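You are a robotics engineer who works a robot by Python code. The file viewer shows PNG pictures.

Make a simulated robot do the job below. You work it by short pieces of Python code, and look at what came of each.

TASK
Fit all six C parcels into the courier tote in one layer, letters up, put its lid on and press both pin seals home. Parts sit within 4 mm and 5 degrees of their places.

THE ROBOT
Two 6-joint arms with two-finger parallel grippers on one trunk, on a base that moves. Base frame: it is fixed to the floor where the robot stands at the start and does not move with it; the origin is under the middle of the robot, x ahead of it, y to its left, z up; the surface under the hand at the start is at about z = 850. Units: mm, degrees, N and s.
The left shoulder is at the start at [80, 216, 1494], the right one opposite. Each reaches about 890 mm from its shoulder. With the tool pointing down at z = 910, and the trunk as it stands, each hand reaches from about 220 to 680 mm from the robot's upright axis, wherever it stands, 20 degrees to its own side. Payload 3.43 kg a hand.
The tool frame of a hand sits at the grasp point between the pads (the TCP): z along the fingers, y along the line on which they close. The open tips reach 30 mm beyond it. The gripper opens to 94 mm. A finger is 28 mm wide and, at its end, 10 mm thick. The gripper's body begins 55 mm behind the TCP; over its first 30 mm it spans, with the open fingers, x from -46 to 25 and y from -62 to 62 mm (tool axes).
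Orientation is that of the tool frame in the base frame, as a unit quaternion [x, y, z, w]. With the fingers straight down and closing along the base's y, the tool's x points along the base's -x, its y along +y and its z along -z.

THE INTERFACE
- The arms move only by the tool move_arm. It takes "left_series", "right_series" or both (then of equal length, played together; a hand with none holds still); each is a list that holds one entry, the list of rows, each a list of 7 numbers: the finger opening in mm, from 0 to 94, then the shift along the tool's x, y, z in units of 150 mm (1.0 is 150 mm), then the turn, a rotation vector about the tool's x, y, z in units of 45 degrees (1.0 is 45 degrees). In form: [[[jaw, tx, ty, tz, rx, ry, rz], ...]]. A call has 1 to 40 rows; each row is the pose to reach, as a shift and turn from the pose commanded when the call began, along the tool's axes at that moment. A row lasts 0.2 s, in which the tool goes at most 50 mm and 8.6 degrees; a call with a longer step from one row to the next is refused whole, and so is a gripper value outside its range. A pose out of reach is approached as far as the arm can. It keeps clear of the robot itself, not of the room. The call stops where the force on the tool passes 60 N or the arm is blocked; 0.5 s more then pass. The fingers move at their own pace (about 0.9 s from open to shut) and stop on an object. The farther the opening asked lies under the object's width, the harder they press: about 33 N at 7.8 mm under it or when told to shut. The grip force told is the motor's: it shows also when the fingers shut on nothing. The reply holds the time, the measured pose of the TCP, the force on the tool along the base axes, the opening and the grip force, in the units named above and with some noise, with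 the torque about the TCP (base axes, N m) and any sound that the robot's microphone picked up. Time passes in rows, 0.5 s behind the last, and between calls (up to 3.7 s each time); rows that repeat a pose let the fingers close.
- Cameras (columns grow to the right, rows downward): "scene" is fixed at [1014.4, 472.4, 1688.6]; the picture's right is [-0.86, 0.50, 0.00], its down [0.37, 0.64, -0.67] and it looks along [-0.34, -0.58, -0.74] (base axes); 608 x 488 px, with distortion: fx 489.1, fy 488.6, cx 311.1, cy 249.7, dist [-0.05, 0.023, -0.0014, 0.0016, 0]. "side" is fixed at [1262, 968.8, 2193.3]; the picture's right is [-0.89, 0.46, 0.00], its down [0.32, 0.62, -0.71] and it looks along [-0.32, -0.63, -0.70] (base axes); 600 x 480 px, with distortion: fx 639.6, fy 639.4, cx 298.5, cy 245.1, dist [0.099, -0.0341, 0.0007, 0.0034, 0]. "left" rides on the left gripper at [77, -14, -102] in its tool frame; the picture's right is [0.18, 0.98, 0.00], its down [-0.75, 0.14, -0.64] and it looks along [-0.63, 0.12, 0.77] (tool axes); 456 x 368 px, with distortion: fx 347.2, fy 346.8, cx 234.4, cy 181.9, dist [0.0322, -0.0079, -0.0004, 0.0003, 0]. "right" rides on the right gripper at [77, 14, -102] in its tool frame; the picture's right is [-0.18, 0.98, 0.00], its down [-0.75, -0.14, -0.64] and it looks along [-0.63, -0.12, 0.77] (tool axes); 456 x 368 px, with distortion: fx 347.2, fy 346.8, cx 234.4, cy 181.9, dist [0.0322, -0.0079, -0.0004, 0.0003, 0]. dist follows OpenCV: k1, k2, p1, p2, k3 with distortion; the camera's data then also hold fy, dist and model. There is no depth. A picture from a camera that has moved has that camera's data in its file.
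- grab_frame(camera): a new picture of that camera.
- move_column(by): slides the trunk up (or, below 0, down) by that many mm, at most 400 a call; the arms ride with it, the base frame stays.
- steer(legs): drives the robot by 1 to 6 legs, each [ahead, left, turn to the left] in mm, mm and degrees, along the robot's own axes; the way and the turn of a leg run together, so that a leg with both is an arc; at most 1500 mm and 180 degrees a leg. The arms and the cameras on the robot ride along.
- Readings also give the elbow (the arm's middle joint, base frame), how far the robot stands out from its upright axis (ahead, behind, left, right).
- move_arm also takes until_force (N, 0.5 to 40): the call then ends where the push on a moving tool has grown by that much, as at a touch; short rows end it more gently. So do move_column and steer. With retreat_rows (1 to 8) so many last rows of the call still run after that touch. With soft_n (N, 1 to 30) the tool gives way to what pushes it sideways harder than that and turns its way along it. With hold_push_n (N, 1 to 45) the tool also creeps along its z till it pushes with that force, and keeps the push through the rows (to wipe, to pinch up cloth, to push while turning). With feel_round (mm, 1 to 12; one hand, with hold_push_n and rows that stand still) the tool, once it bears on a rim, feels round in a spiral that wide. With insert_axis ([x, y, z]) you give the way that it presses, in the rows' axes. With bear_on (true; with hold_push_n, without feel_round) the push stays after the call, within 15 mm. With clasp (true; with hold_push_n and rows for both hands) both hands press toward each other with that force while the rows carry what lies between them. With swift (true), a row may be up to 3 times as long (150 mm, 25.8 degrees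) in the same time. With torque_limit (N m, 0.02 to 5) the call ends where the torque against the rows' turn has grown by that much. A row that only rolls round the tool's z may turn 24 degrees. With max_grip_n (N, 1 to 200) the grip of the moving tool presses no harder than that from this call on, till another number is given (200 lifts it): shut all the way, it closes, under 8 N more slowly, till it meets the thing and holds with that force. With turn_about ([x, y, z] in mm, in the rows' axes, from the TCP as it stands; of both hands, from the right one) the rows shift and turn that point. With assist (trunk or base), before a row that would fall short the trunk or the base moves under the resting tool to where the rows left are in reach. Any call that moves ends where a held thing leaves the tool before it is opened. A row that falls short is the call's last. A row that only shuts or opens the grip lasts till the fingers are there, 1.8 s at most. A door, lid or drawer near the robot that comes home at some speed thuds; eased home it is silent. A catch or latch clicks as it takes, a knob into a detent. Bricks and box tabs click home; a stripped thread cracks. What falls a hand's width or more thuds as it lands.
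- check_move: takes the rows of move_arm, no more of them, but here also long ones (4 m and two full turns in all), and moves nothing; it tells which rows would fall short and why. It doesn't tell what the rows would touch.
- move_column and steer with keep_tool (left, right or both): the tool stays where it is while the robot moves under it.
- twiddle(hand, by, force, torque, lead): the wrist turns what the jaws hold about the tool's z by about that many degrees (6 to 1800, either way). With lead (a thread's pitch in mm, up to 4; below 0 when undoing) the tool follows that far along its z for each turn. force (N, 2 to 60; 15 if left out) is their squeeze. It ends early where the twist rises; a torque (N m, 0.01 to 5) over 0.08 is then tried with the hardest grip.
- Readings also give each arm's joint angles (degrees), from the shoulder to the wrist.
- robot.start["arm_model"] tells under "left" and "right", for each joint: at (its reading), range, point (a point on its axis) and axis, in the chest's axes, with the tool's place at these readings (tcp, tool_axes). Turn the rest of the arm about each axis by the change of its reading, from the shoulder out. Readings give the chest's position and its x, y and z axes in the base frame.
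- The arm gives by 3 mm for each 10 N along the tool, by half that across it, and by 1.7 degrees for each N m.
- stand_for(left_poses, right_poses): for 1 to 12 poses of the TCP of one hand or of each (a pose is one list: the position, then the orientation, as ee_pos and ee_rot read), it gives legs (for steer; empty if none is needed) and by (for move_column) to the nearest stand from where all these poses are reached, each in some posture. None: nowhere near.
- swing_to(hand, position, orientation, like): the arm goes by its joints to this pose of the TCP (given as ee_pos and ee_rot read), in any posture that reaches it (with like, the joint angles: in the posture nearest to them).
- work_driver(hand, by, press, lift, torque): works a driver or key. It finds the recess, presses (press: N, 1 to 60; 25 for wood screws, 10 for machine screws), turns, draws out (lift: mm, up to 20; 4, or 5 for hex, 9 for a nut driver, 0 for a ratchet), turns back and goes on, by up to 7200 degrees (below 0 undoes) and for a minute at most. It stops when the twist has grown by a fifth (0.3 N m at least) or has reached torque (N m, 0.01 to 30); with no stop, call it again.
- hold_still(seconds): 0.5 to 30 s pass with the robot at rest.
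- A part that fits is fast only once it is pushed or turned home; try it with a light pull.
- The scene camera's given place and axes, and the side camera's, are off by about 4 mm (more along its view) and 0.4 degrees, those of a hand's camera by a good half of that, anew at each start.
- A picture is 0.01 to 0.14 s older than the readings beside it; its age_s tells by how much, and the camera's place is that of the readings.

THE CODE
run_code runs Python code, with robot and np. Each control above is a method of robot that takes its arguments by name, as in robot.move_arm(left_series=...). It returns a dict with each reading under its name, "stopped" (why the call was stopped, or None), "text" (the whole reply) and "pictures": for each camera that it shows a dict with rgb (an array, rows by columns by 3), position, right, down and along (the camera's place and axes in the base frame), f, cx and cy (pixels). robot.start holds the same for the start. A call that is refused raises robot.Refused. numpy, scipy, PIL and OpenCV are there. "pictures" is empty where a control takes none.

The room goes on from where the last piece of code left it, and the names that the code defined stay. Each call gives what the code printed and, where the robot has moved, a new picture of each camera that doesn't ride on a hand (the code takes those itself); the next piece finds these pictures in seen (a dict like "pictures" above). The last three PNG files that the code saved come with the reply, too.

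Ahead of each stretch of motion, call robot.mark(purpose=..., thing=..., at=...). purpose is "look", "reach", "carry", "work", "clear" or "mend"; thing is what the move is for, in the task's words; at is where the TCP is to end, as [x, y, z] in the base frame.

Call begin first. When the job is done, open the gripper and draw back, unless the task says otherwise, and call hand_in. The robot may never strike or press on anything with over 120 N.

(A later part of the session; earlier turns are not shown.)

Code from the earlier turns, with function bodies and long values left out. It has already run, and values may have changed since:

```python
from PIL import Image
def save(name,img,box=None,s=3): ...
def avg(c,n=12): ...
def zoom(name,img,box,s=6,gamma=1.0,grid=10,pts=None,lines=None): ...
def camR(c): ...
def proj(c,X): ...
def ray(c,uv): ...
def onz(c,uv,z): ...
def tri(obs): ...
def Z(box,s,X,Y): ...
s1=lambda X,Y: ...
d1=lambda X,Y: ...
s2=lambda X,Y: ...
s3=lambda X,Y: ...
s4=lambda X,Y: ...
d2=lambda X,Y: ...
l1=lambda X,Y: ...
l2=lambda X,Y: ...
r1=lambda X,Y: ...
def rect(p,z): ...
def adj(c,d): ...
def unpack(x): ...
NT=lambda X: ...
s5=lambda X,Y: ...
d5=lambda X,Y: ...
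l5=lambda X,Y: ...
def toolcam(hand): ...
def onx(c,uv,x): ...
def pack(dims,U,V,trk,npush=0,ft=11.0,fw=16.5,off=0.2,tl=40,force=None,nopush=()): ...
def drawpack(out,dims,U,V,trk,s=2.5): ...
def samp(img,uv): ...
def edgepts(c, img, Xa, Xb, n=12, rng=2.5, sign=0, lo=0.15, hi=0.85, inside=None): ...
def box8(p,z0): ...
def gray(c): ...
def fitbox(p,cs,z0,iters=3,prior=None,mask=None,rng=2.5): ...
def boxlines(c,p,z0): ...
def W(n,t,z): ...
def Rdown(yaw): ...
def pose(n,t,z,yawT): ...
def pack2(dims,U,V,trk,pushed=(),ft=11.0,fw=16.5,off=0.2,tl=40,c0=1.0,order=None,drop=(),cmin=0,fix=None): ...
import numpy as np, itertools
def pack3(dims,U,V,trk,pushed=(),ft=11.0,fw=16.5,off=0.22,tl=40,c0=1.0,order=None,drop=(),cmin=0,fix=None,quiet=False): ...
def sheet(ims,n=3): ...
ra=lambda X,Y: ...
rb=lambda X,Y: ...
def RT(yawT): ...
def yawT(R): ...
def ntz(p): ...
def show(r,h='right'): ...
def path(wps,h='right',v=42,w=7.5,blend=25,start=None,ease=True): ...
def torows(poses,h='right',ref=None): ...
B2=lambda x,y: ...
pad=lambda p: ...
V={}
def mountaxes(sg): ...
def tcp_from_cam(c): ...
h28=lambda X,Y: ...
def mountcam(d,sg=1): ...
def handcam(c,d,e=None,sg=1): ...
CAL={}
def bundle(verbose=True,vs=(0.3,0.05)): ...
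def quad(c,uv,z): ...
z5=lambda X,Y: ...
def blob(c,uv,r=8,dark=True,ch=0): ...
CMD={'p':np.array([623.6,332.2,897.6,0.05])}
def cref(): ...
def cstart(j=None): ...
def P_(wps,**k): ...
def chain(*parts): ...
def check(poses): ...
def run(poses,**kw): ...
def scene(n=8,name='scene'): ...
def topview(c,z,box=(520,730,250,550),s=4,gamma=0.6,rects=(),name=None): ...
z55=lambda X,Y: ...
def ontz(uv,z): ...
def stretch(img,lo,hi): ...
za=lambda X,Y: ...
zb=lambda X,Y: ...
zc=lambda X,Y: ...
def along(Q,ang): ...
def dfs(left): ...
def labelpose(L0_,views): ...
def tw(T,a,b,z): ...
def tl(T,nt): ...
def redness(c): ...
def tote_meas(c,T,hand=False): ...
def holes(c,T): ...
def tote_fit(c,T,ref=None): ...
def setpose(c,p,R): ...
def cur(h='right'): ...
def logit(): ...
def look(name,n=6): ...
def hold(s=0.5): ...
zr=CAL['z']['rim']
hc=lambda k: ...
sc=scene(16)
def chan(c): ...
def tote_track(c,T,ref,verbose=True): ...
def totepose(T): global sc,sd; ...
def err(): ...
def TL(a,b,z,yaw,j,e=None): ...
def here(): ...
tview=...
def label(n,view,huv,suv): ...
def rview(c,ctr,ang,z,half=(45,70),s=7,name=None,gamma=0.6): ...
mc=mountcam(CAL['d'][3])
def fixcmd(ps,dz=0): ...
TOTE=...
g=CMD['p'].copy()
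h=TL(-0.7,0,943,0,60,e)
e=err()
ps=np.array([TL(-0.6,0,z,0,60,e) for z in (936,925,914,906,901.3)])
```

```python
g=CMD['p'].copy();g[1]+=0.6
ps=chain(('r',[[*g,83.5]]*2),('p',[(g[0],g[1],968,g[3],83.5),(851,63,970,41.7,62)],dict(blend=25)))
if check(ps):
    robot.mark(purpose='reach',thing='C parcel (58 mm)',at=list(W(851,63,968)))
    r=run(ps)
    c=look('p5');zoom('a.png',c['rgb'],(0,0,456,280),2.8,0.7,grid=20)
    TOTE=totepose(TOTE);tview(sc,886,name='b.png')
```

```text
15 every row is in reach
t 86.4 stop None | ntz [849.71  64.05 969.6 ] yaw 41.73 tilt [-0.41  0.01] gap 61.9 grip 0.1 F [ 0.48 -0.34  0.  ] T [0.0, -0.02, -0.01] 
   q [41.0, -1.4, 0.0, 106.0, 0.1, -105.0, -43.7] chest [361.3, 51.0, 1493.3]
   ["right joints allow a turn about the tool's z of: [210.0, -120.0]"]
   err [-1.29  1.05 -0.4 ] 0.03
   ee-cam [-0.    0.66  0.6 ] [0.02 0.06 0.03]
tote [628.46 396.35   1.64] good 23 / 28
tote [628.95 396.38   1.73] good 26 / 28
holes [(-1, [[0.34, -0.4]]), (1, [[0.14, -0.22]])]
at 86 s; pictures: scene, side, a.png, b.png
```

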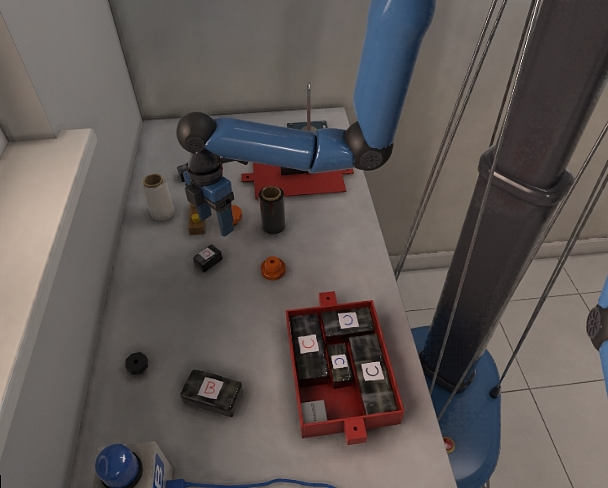

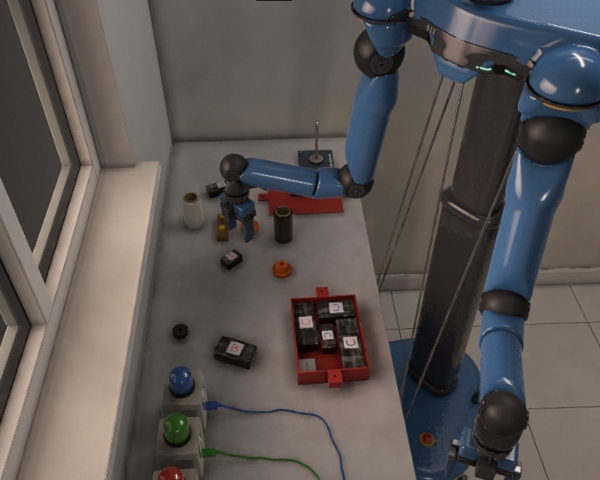

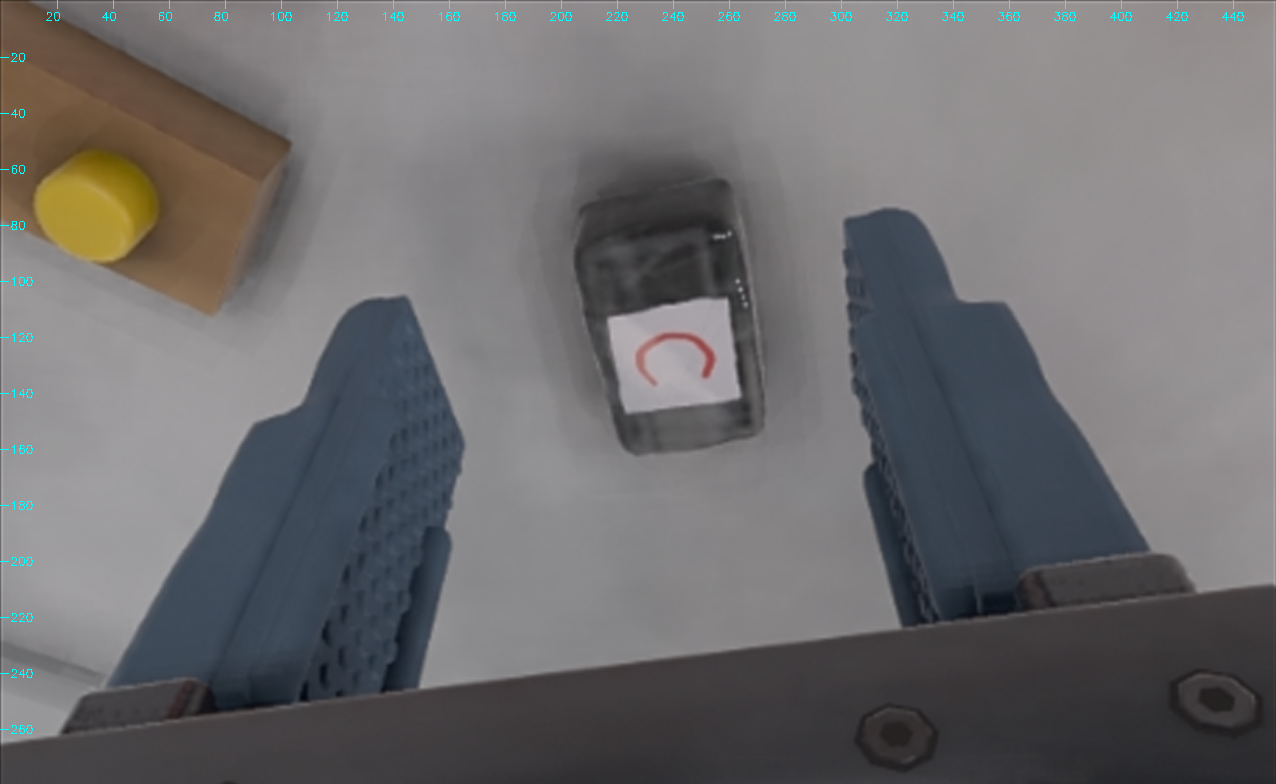

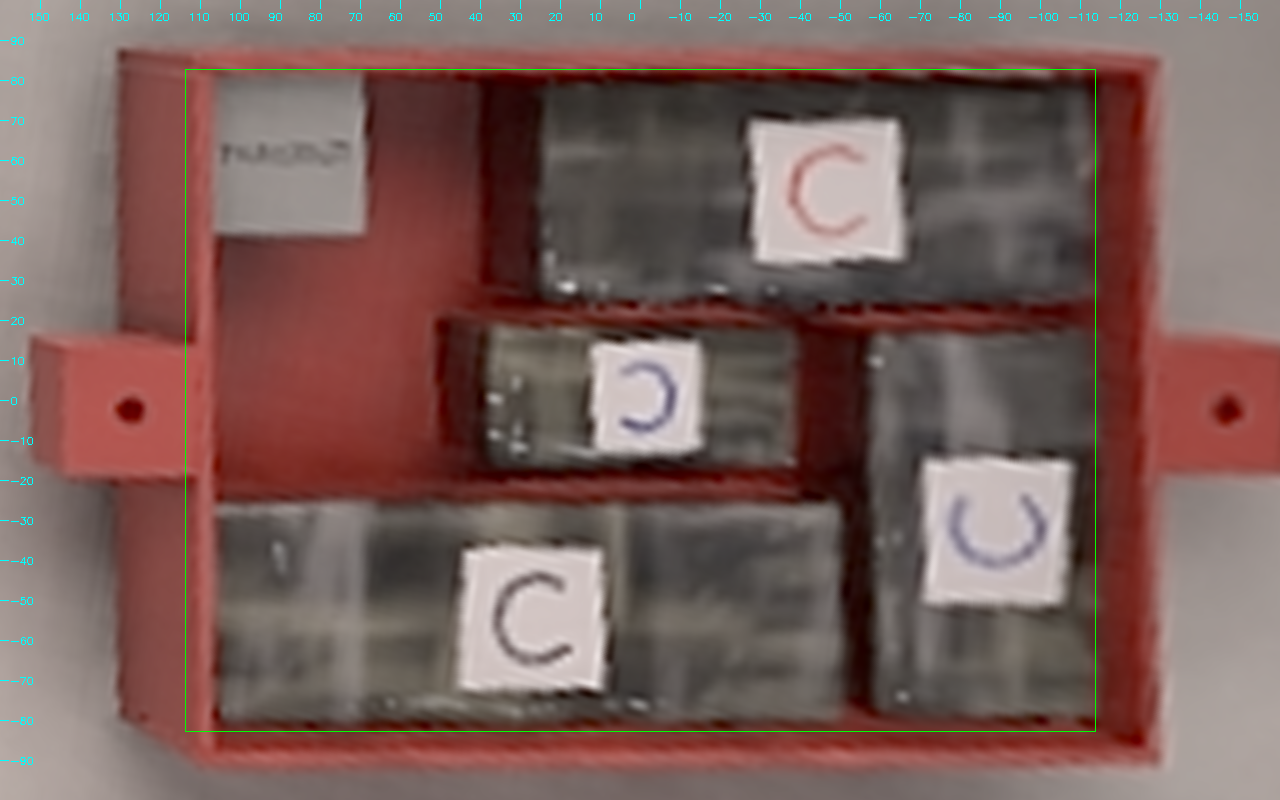

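```python
L5=label('5','p5',[h28(608,316),h28(727,296),h28(741,399),h28(625,414)],[zc(877,328),zc(963,400),zc(850,479),zc(767,401)])
print(ntz(L5.mean(0)));zl=L5[:,2].mean()
a=rview(hc('p5'),(881,90),41.7,zl-1.5,half=(35,50),s=8);b=rview(CAL['C']['S'],(881,90),41.7,zl-1.5,half=(35,50),s=8)
Image.fromarray(np.hstack([a,b])).save('a.png')
print('near bottom',tl(np.array([881,90,41.7]),NT(onz(hc('p5'),[h28(590,202),h28(650,189),h28(720,178)],851.5))))
zoom('b.png',V['p5']['rgb'],(0,0,120,125),8,0.8)
```

```text
[878.36  72.34 878.65] [array([-0.2,  0.2]), array([0.1, 0. ])]
[861.56  92.17 878.07] [array([-0.7,  0.8]), array([0.3, 0.1])]
[881.88 109.75 878.22] [array([-0.7,  0.8]), array([0.3, 0.1])]
[898.51  88.51 878.64] [array([ 0.1, -0.1]), array([-0., -0.])]
[880.08  90.69 878.39]
near bottom [[-29.02 -13.22]
 [-29.5    0.97]
 [-29.08  17.08]]
at 86 s; pictures: a.png, b.png
```

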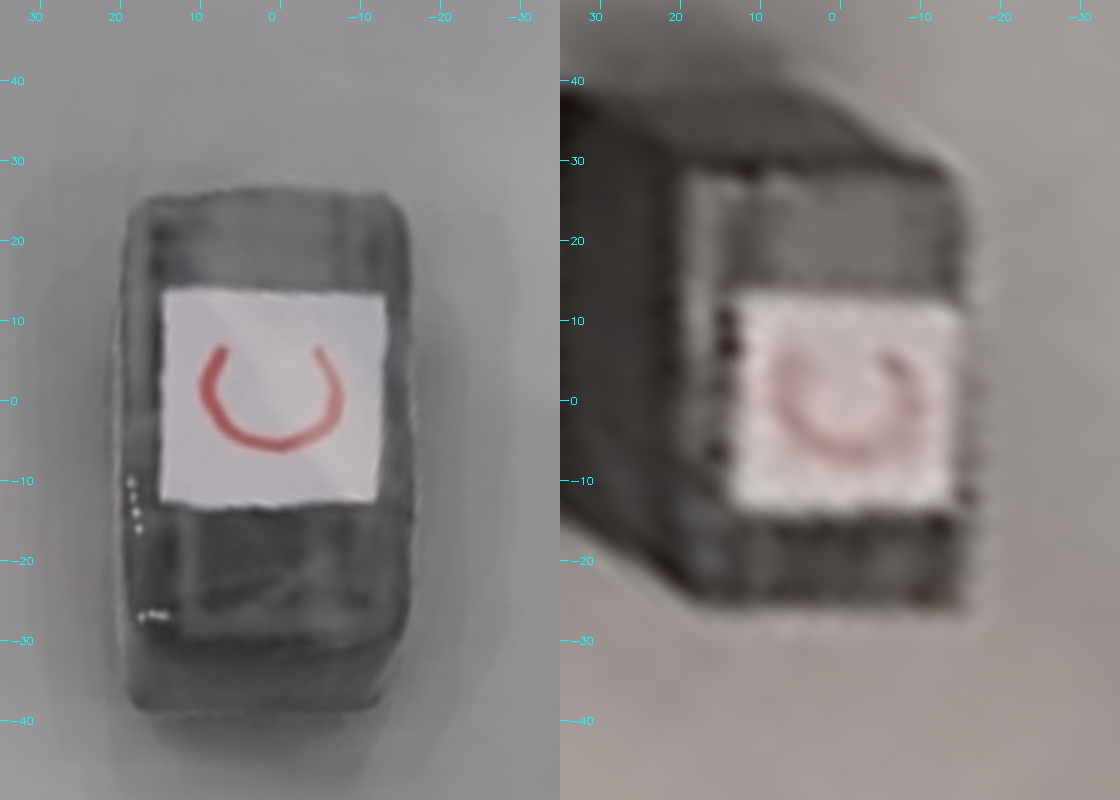

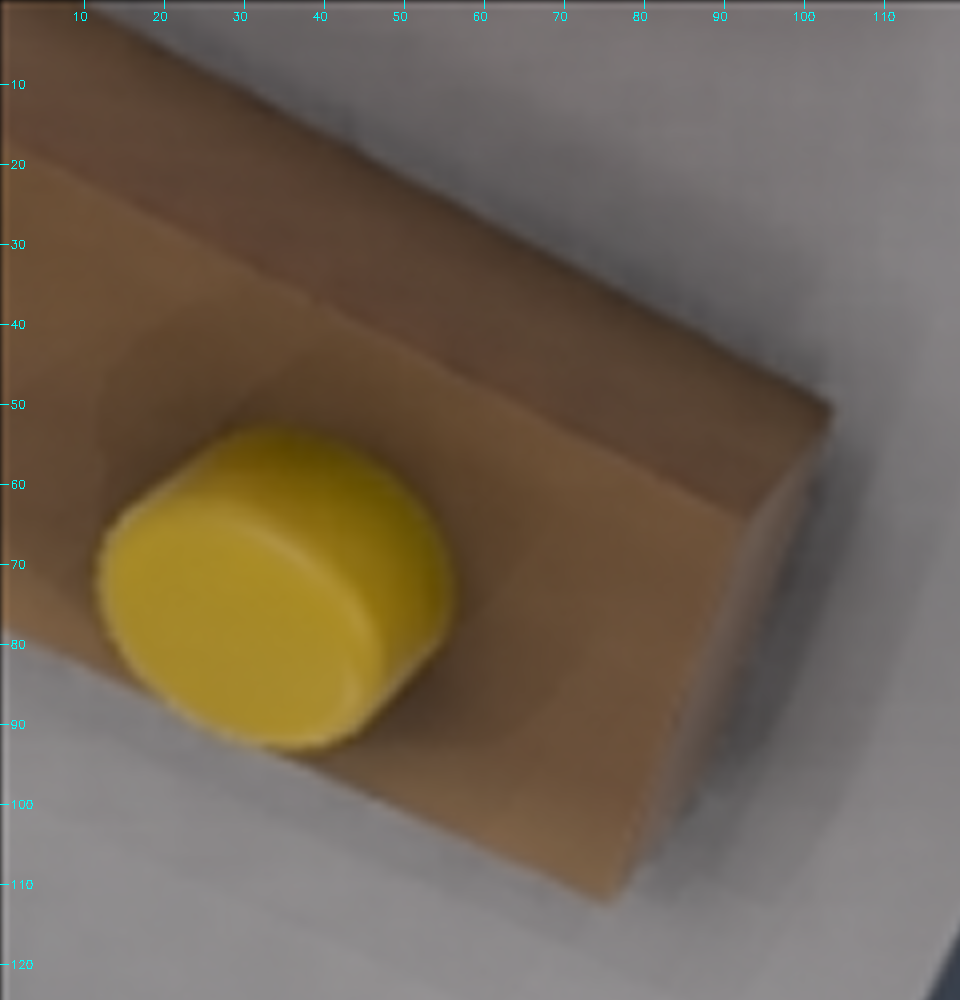

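```python
g=(879.5+0.6,90.9-0.7,895.8,41.7)
ps=chain(('p',[(g[0],g[1],938,g[3],58),(*g,58)],dict(blend=25,v=36)),('r',[[*g,20]]))
if check(ps):
    robot.mark(purpose='reach',thing='C parcel (58 mm)',at=list(W(879.5,90.9,894)))
    r=run(ps,max_grip_n=25)
    c=look('p5g');zoom('a.png',c['rgb'],(0,0,456,280),2.8,0.7,grid=20)
```

```text
5 every row is in reach
t 88.9 stop None | ntz [881.25  92.35 895.4 ] yaw 41.62 tilt [-0.1  -0.06] gap 38.2 grip 22.2 F [ 0.45 -0.02  0.4 ] T [-0.01, 0.02, 0.01] 
   q [36.7, 3.0, 0.0, 87.7, -0.1, -90.7, -39.3] chest [361.3, 50.8, 1493.3]
   ["right joints allow a turn about the tool's z of: [210.0, -130.0]"]
   err [ 1.15  2.15 -0.4 ] -0.08
   ee-cam [-2.13  0.39  0.28] [-0.08  0.02 -0.04]
at 89 s; pictures: scene, side, a.png
```

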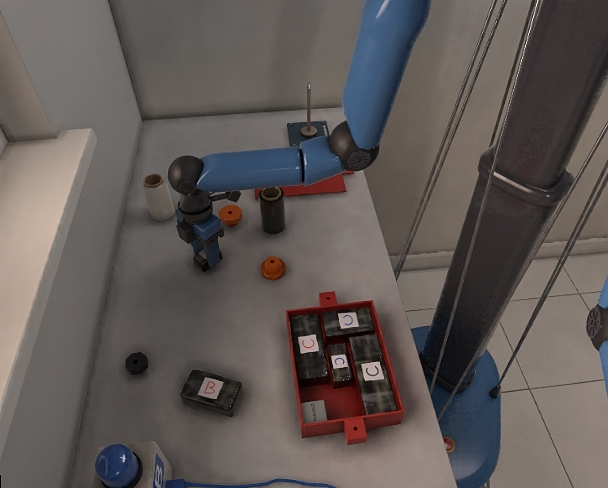

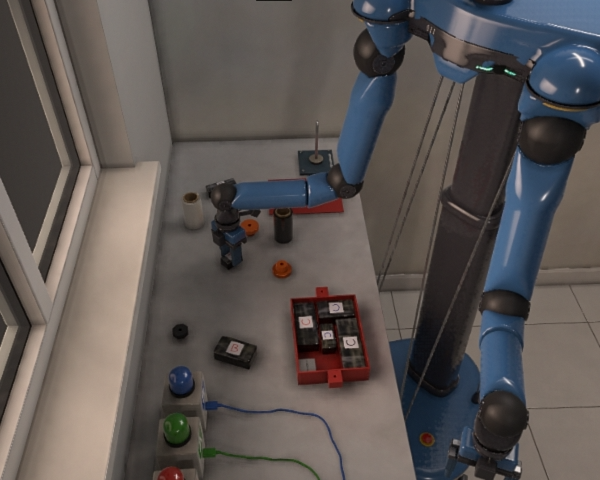

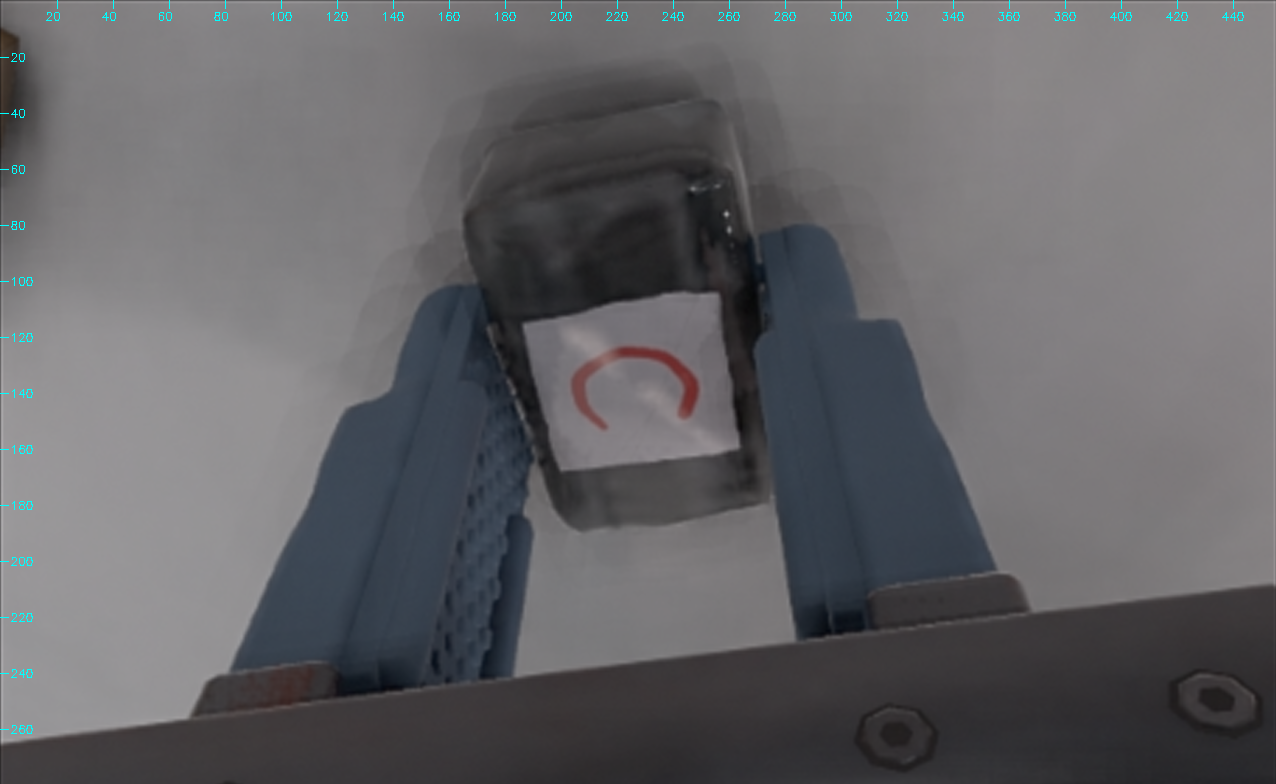

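```python
print('ends',onz(mc,[h28(500,185),h28(700,148),h28(590,531),h28(750,508)],19.5)[:,:2],onz(mc,[h28(495,143),h28(705,99)],43.9)[:,:2])
g=CMD['p'].copy();e=np.array([0.3,1.3,-0.3,0])
h=TL(11,72,945,0,20,e)
ps=chain(('p',[(g[0]-2,g[1]+2,970,g[3],20),(h[0],h[1],968,h[3],20),tuple(h)],dict(blend=[35,12])))
if check(ps):
    robot.mark(purpose='carry',thing='C parcel (58 mm)',at=list(W(h[0],h[1],901)))
    r=run(ps);print(here())
    c=look('h5');zoom('a.png',c['rgb'],(0,0,456,280),2.8,0.7,grid=20)
    cp=hc('h5')
```

```text
ends [[ 30.78 -11.46]
 [ 30.79  13.87]
 [-27.51 -13.41]
 [-27.36  12.96]] [[ 28.15 -16.11]
 [ 28.7   15.06]]
14 every row is in reach
t 92.2 stop None | ntz [637.04 468.68 945.9 ] yaw 1.64 tilt [-0.03  0.11] gap 38.2 grip 22.1 F [ 0.3  -0.19 -1.3 ] T [0.05, -0.01, -0.01] 
   q [-32.6, 9.1, 0.0, 89.2, 0.0, -98.1, 70.0] chest [360.8, 50.4, 1493.3]
   ["right joints allow a turn about the tool's z of: [100.0, -240.0]"]
   err [-0.16  1.33  0.6 ] -0.03
[ 10.54  72.05 945.9   -0.03]
   ee-cam [ 0.46  1.51 -0.3 ] [ 0.09  0.06 -0.14]
at 92 s; pictures: scene, side, a.png
```

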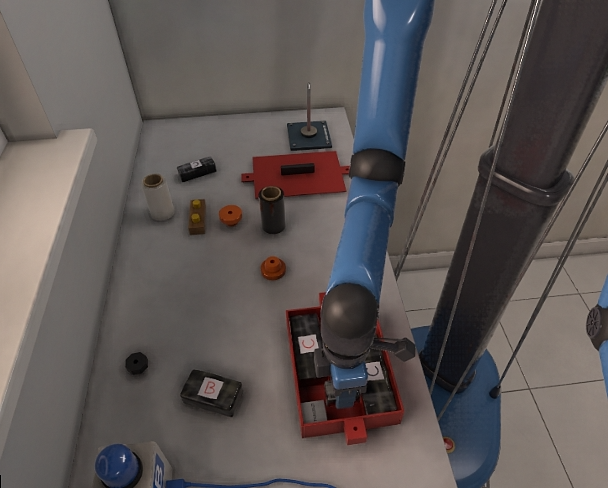

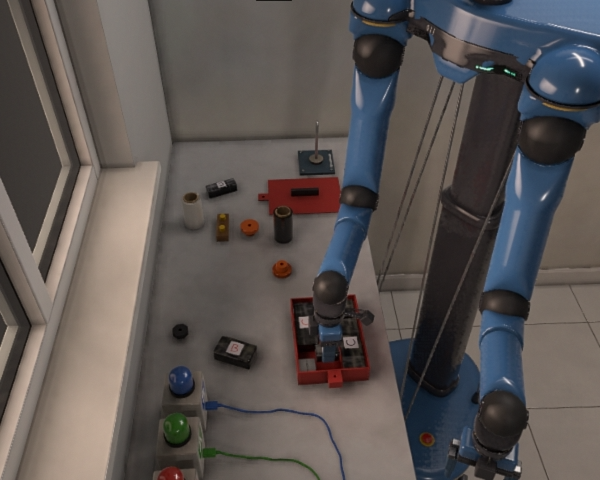

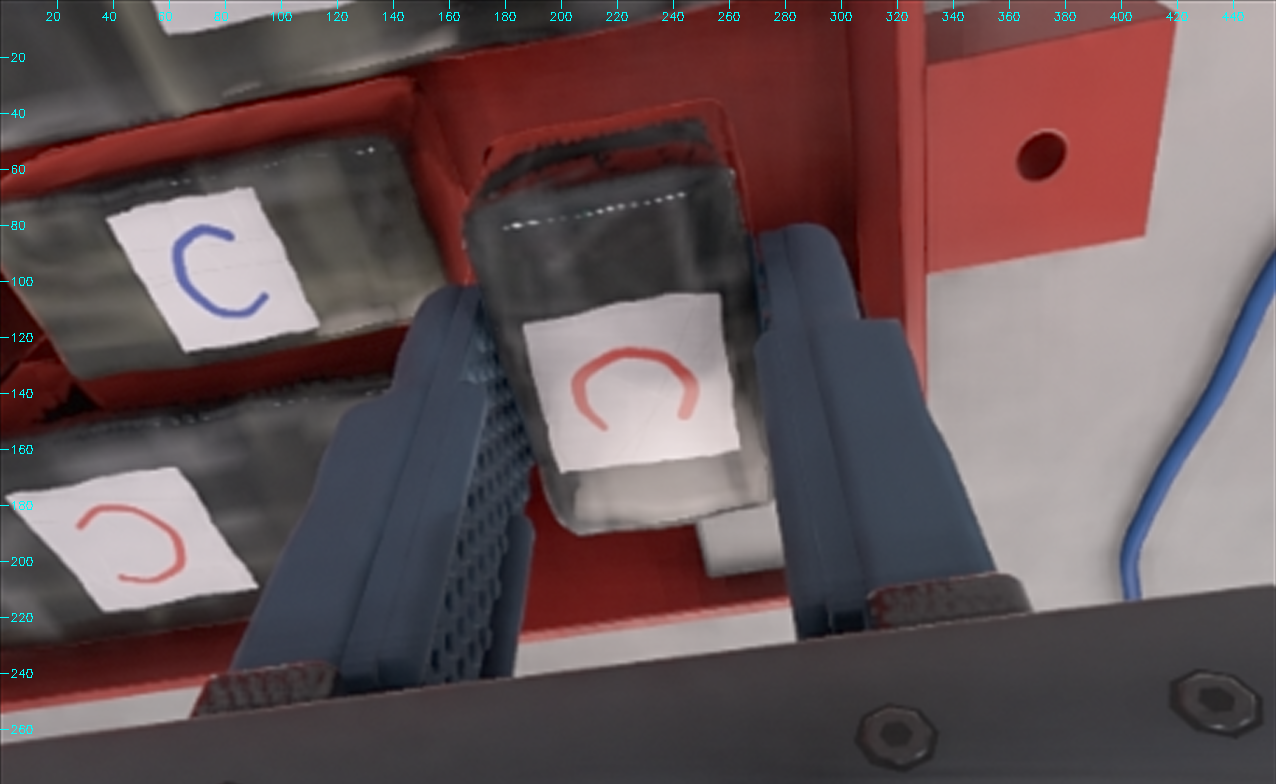

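```python
Lc=lambda pts_,z:tl(TOTE,NT(onz(cp,[h28(*p) for p in pts_],z)))
print('P1 edge',Lc([(420,66),(690,2)],884.5),'P4 end',Lc([(395,135),(445,280)],883),'tracker',Lc([(708,577),(697,528)],895.3),'wall',Lc([(895,5),(903,300)],zr))
print('holeB',tl(TOTE,NT(onz(cp,blob(cp,h28(1041,156),14)[0],zr))),'P3 side',Lc([(20,437),(380,375)],888))
e=err();e[3]=0
ps=np.array([TL(10.8,71.8,z,0,20,e) for z in (940,928,916,907,902.6)])
if check(ps):
    r=run(ps,until_force=3);print(here())
    if r['stopped']: fixcmd(ps,-e[2])
    c=look('s5');zoom('a.png',c['rgb'],(0,0,456,280),2.8,0.7,grid=20)
```

```text
P1 edge [[-25.59  44.15]
 [-26.8   87.01]] P4 end [[-15.84  36.06]
 [ 10.43  35.72]] tracker [[81.81 72.84]
 [67.55 72.72]] wall [[-25.39 113.97]
 [ 18.74 114.18]]
holeB [[ -0.98 134.47]] P3 side [[ 25.57 -55.72]
 [ 24.7   18.92]]
5 every row is in reach
t 94.4 stop None | ntz [638.08 468.81 900.6 ] yaw 1.64 tilt [-0.03  0.11] gap 38.2 grip 22.4 F [-0.06 -0.36  0.4 ] T [-0.03, 0.05, 0.0] 
   q [-32.5, 9.3, 0.0, 81.0, 0.0, -90.3, 69.9] chest [360.7, 51.9, 1493.3]
   ["right joints allow a turn about the tool's z of: [100.0, -240.0]"]
   err [ 0.6  1.7 -1.4] -0.03
[ 11.58  72.15 900.6   -0.03]
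   ee-cam [1.86 1.83 0.92] [ 0.03  0.14 -0.03]
at 94 s; pictures: scene, side, a.png
```

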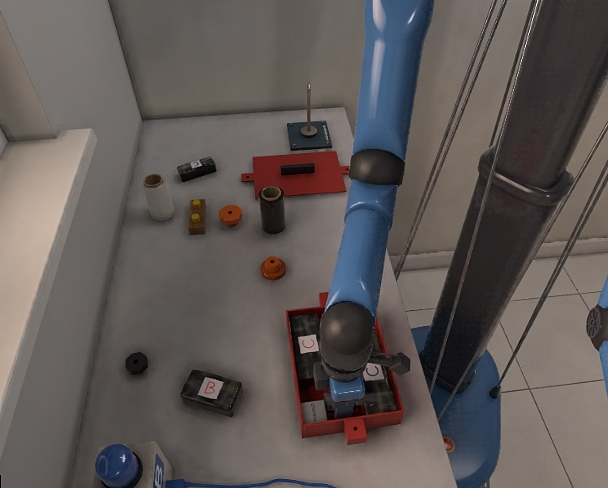

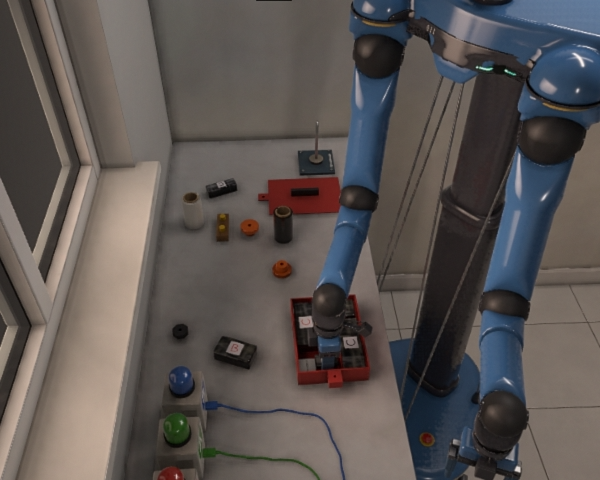

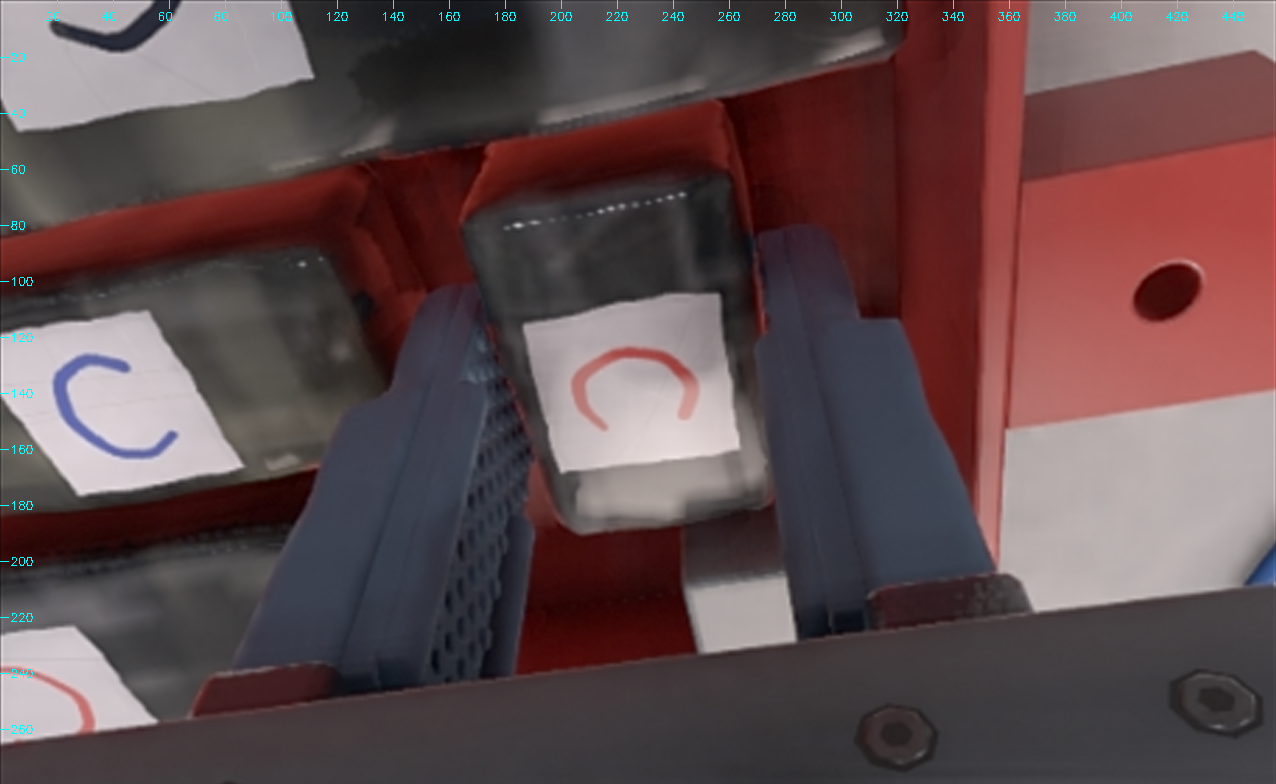

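```python
e=err();e[3]=0
ps=np.array([TL(a,b,z,0,20,e) for a,b,z in [(10.5,67,902),(9.3,61,902),(9,56.5,902),(9,53.8,902),(9,53.8,902),(9.5,60,902),(10.3,68,902),(10.6,72,901.5),(10.6,73.3,900.3)]])
if check(ps):
    robot.mark(purpose='work',thing='C parcel (78 mm)',at=list(W(*ps[-1][:3])))
    r=run(ps);print(here())
    c=look('s5b');zoom('a.png',c['rgb'],(0,0,456,280),2.8,0.7,grid=20)
    tview(hc('s5b'),884,s=6,box=(-50,70,-20,140),name='b.png')
```

```text
9 every row is in reach
t 96.6 stop None | ntz [638.67 468.96 900.9 ] yaw 1.64 tilt [-0.03  0.11] gap 38.2 grip 22.2 F [ 0.42  1.28 -0.9 ] T [-0.04, -0.01, -0.01] 
   q [-32.6, 9.5, 0.0, 80.8, 0.0, -90.2, 70.0] chest [360.5, 51.6, 1493.3]
   ["right joints allow a turn about the tool's z of: [100.0, -240.0]"]
   err [ 2.2   0.73 -0.8 ] -0.03
[ 12.17  72.28 900.9   -0.03]
   ee-cam [-0.67 -0.54  0.59] [-0.09  0.17 -0.05]
at 97 s; pictures: scene, side, a.png, b.png
```

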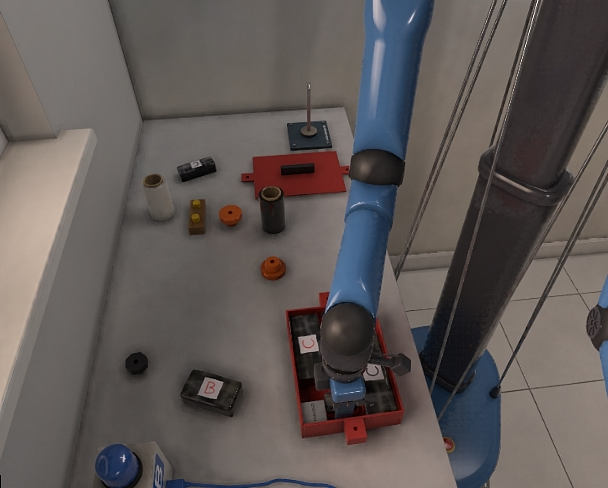

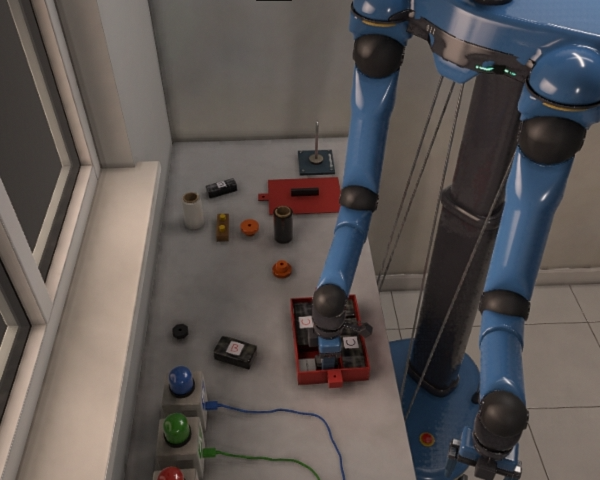

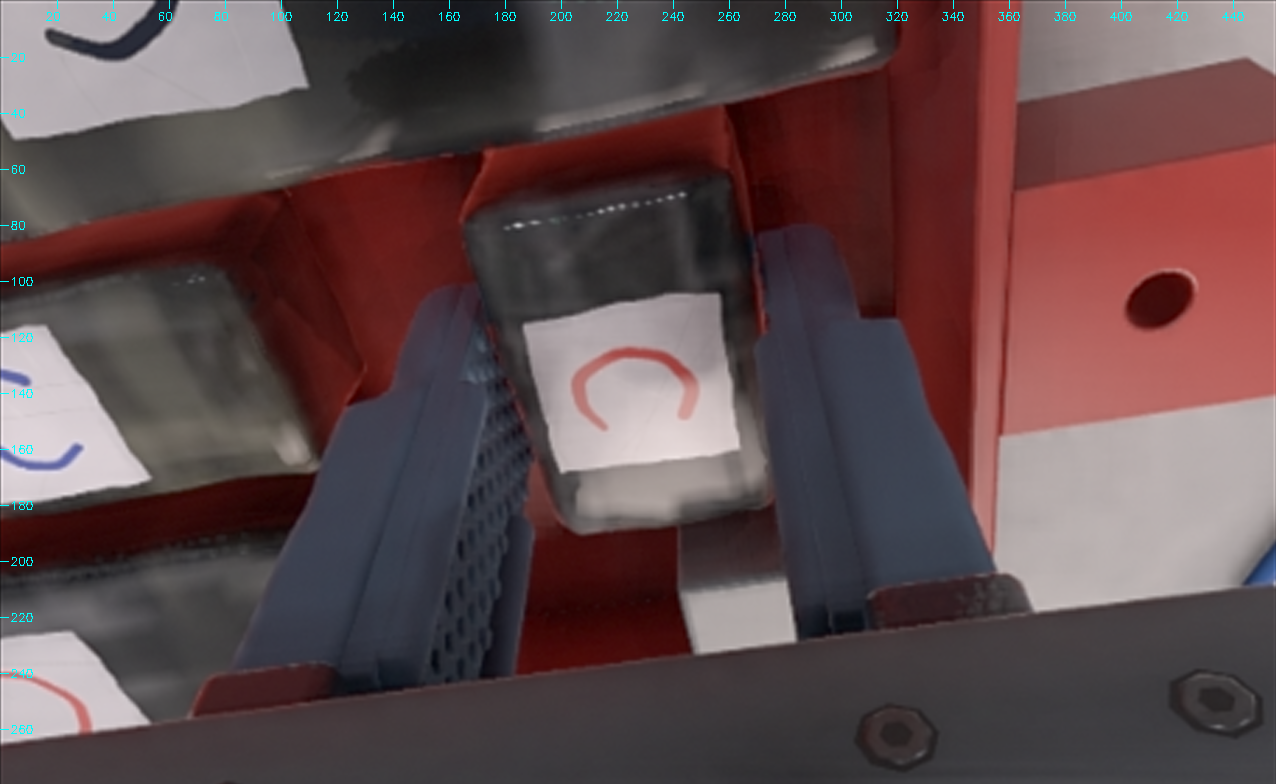

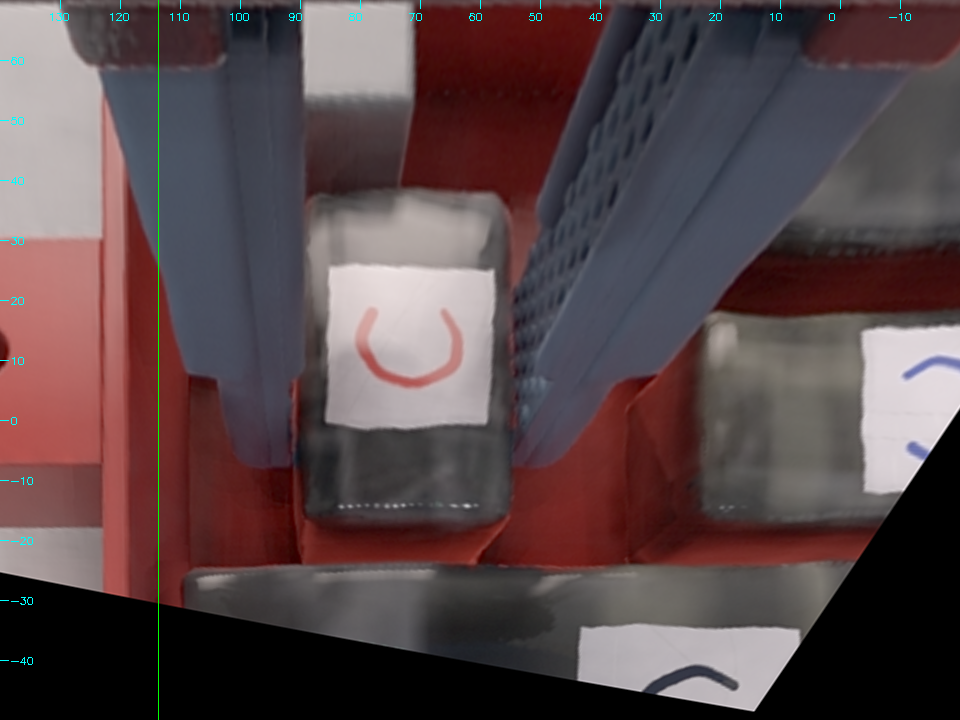

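```python
e=np.array([1.3,1.0,-0.8,0]);a0=10.3;b0=72.6
ps=np.array([TL(a0,b0,900,0,20,e),TL(a0,b0,900,0,42.5,e),TL(a0,b0,900,0,42.5,e),TL(a0,b0,912,0,42.5,e),TL(a0,b0-1,925,0,42.5,e),TL(9,56,928,0,16,e),TL(8,42,927,0,2,e),TL(8,38.5,921,0,2,e),TL(8,38.5,908,0,2,e),TL(8,39,897,0,2,e),
 TL(8,44,896,0,2,e),TL(8,50,896,0,2,e),TL(8,56,896,0,2,e),TL(8,60.5,896,0,2,e),TL(8,62.8,896,0,2,e)])
if check(ps):
    robot.mark(purpose='work',thing='C parcel (58 mm)',at=list(W(*ps[-1][:3])))
    r=run(ps);print(here())
    c=look('pp5');zoom('a.png',c['rgb'],(0,0,456,280),2.8,0.7,grid=20)
    tview(hc('pp5'),883,s=6,box=(-50,70,-20,140),name='b.png');TOTE=totepose(TOTE)
```

```text
15 every row is in reach
t 100.3 stop None | ntz [634.06 459.37 914.7 ] yaw 1.75 tilt [0.   1.53] gap 5.6 grip 0.0 F [-0.08 -9.44 44.7 ] T [0.26, -0.08, 0.09] 
   q [-32.2, 7.6, 0.0, 85.3, 0.6, -91.7, 69.5] chest [355.7, 48.2, 1494.7]
   ["right joints allow a turn about the tool's z of: [100.0, -240.0]"]
   err [ 0.58  1.01 17.9 ] 0.08
[  7.28  62.83 914.7    0.08]
   ee-cam [-0.41  0.32  0.13] [-0.08 -0.01 -0.1 ]
tote [628.39 396.42   1.57] good 17 / 28
tote [629.08 396.49   1.71] good 20 / 28
holes [(1, [[0.06, -0.21]])]
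at 100 s; pictures: scene, side, a.png, b.png
```

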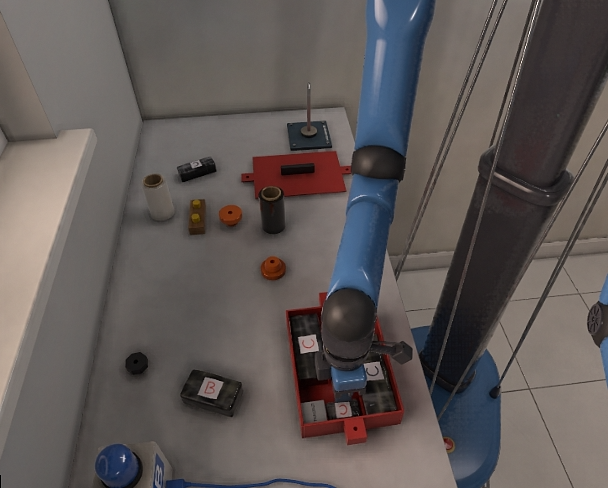

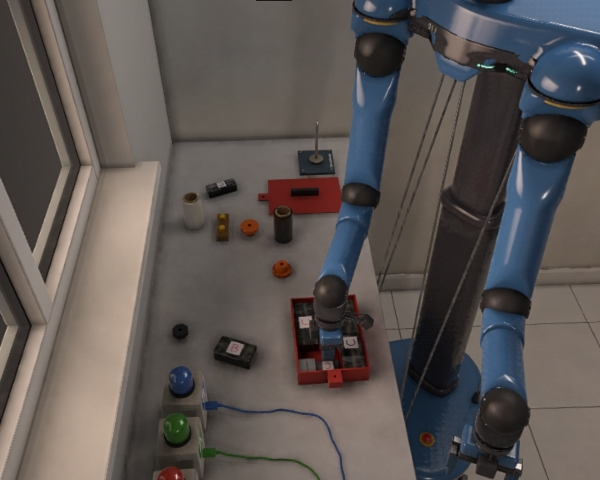

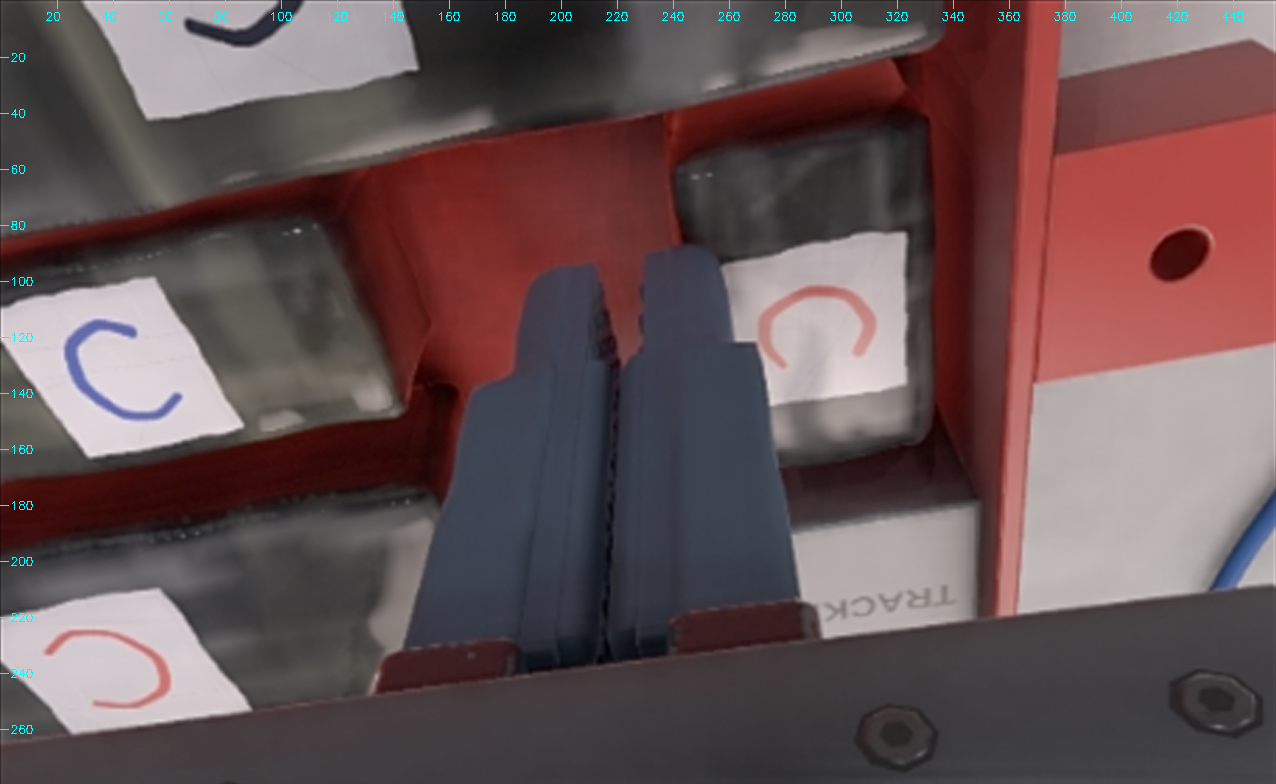

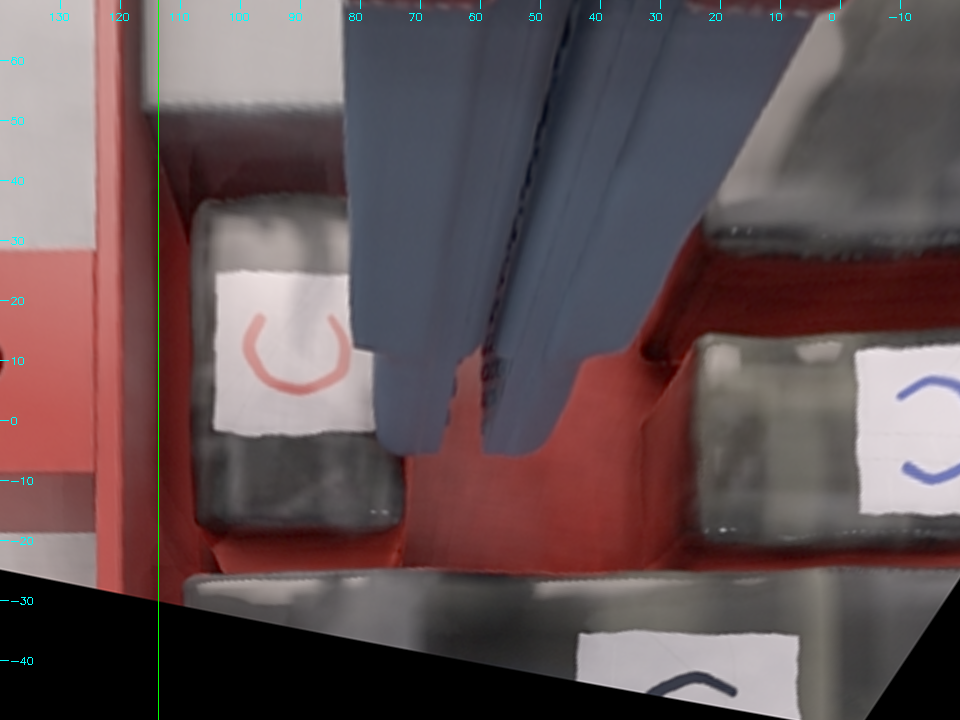

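```python
e=np.array([1.0,1.0,-0.8,0])
ps=np.array([TL(8,62.5,912,0,2,e),TL(8,62.3,923,0,2,e),TL(8,57,924,0,2,e),TL(8,53,920,0,2,e)])
if check(ps):
    robot.mark(purpose='mend',thing='C parcel (58 mm)',at=list(W(*TL(8,63,897,0,2)[:3])))
    r=run(ps);print(here())
    c=look('pp5b');zoom('a.png',c['rgb'],(0,0,456,280),2.8,0.7,grid=20)
    tview(hc('pp5b'),883,s=6,box=(-50,70,-20,140),name='b.png');TOTE=totepose(TOTE)
```

```text
4 every row is in reach
t 101.6 stop None | ntz [636.31 450.09 920.2 ] yaw 1.75 tilt [-0.22 -0.05] gap 1.4 grip 0.1 F [1.09 0.26 0.2 ] T [-0.01, 0.03, 0.01] 
   q [-31.9, 6.2, 0.0, 88.4, 0.3, -94.7, 69.2] chest [360.5, 53.0, 1493.3]
   ["right joints allow a turn about the tool's z of: [100.0, -240.0]"]
   err [ 2.21  1.44 -0.6 ] 0.14
[  9.22  53.41 920.2    0.14]
   ee-cam [-1.35  1.51  0.21] [ 0.09 -0.13 -0.02]
tote [628.39 396.42   1.57] good 19 / 28
tote [629.09 396.49   1.73] good 18 / 28
holes [(1, [[0.06, -0.2]])]
at 102 s; pictures: scene, side, a.png, b.png
```

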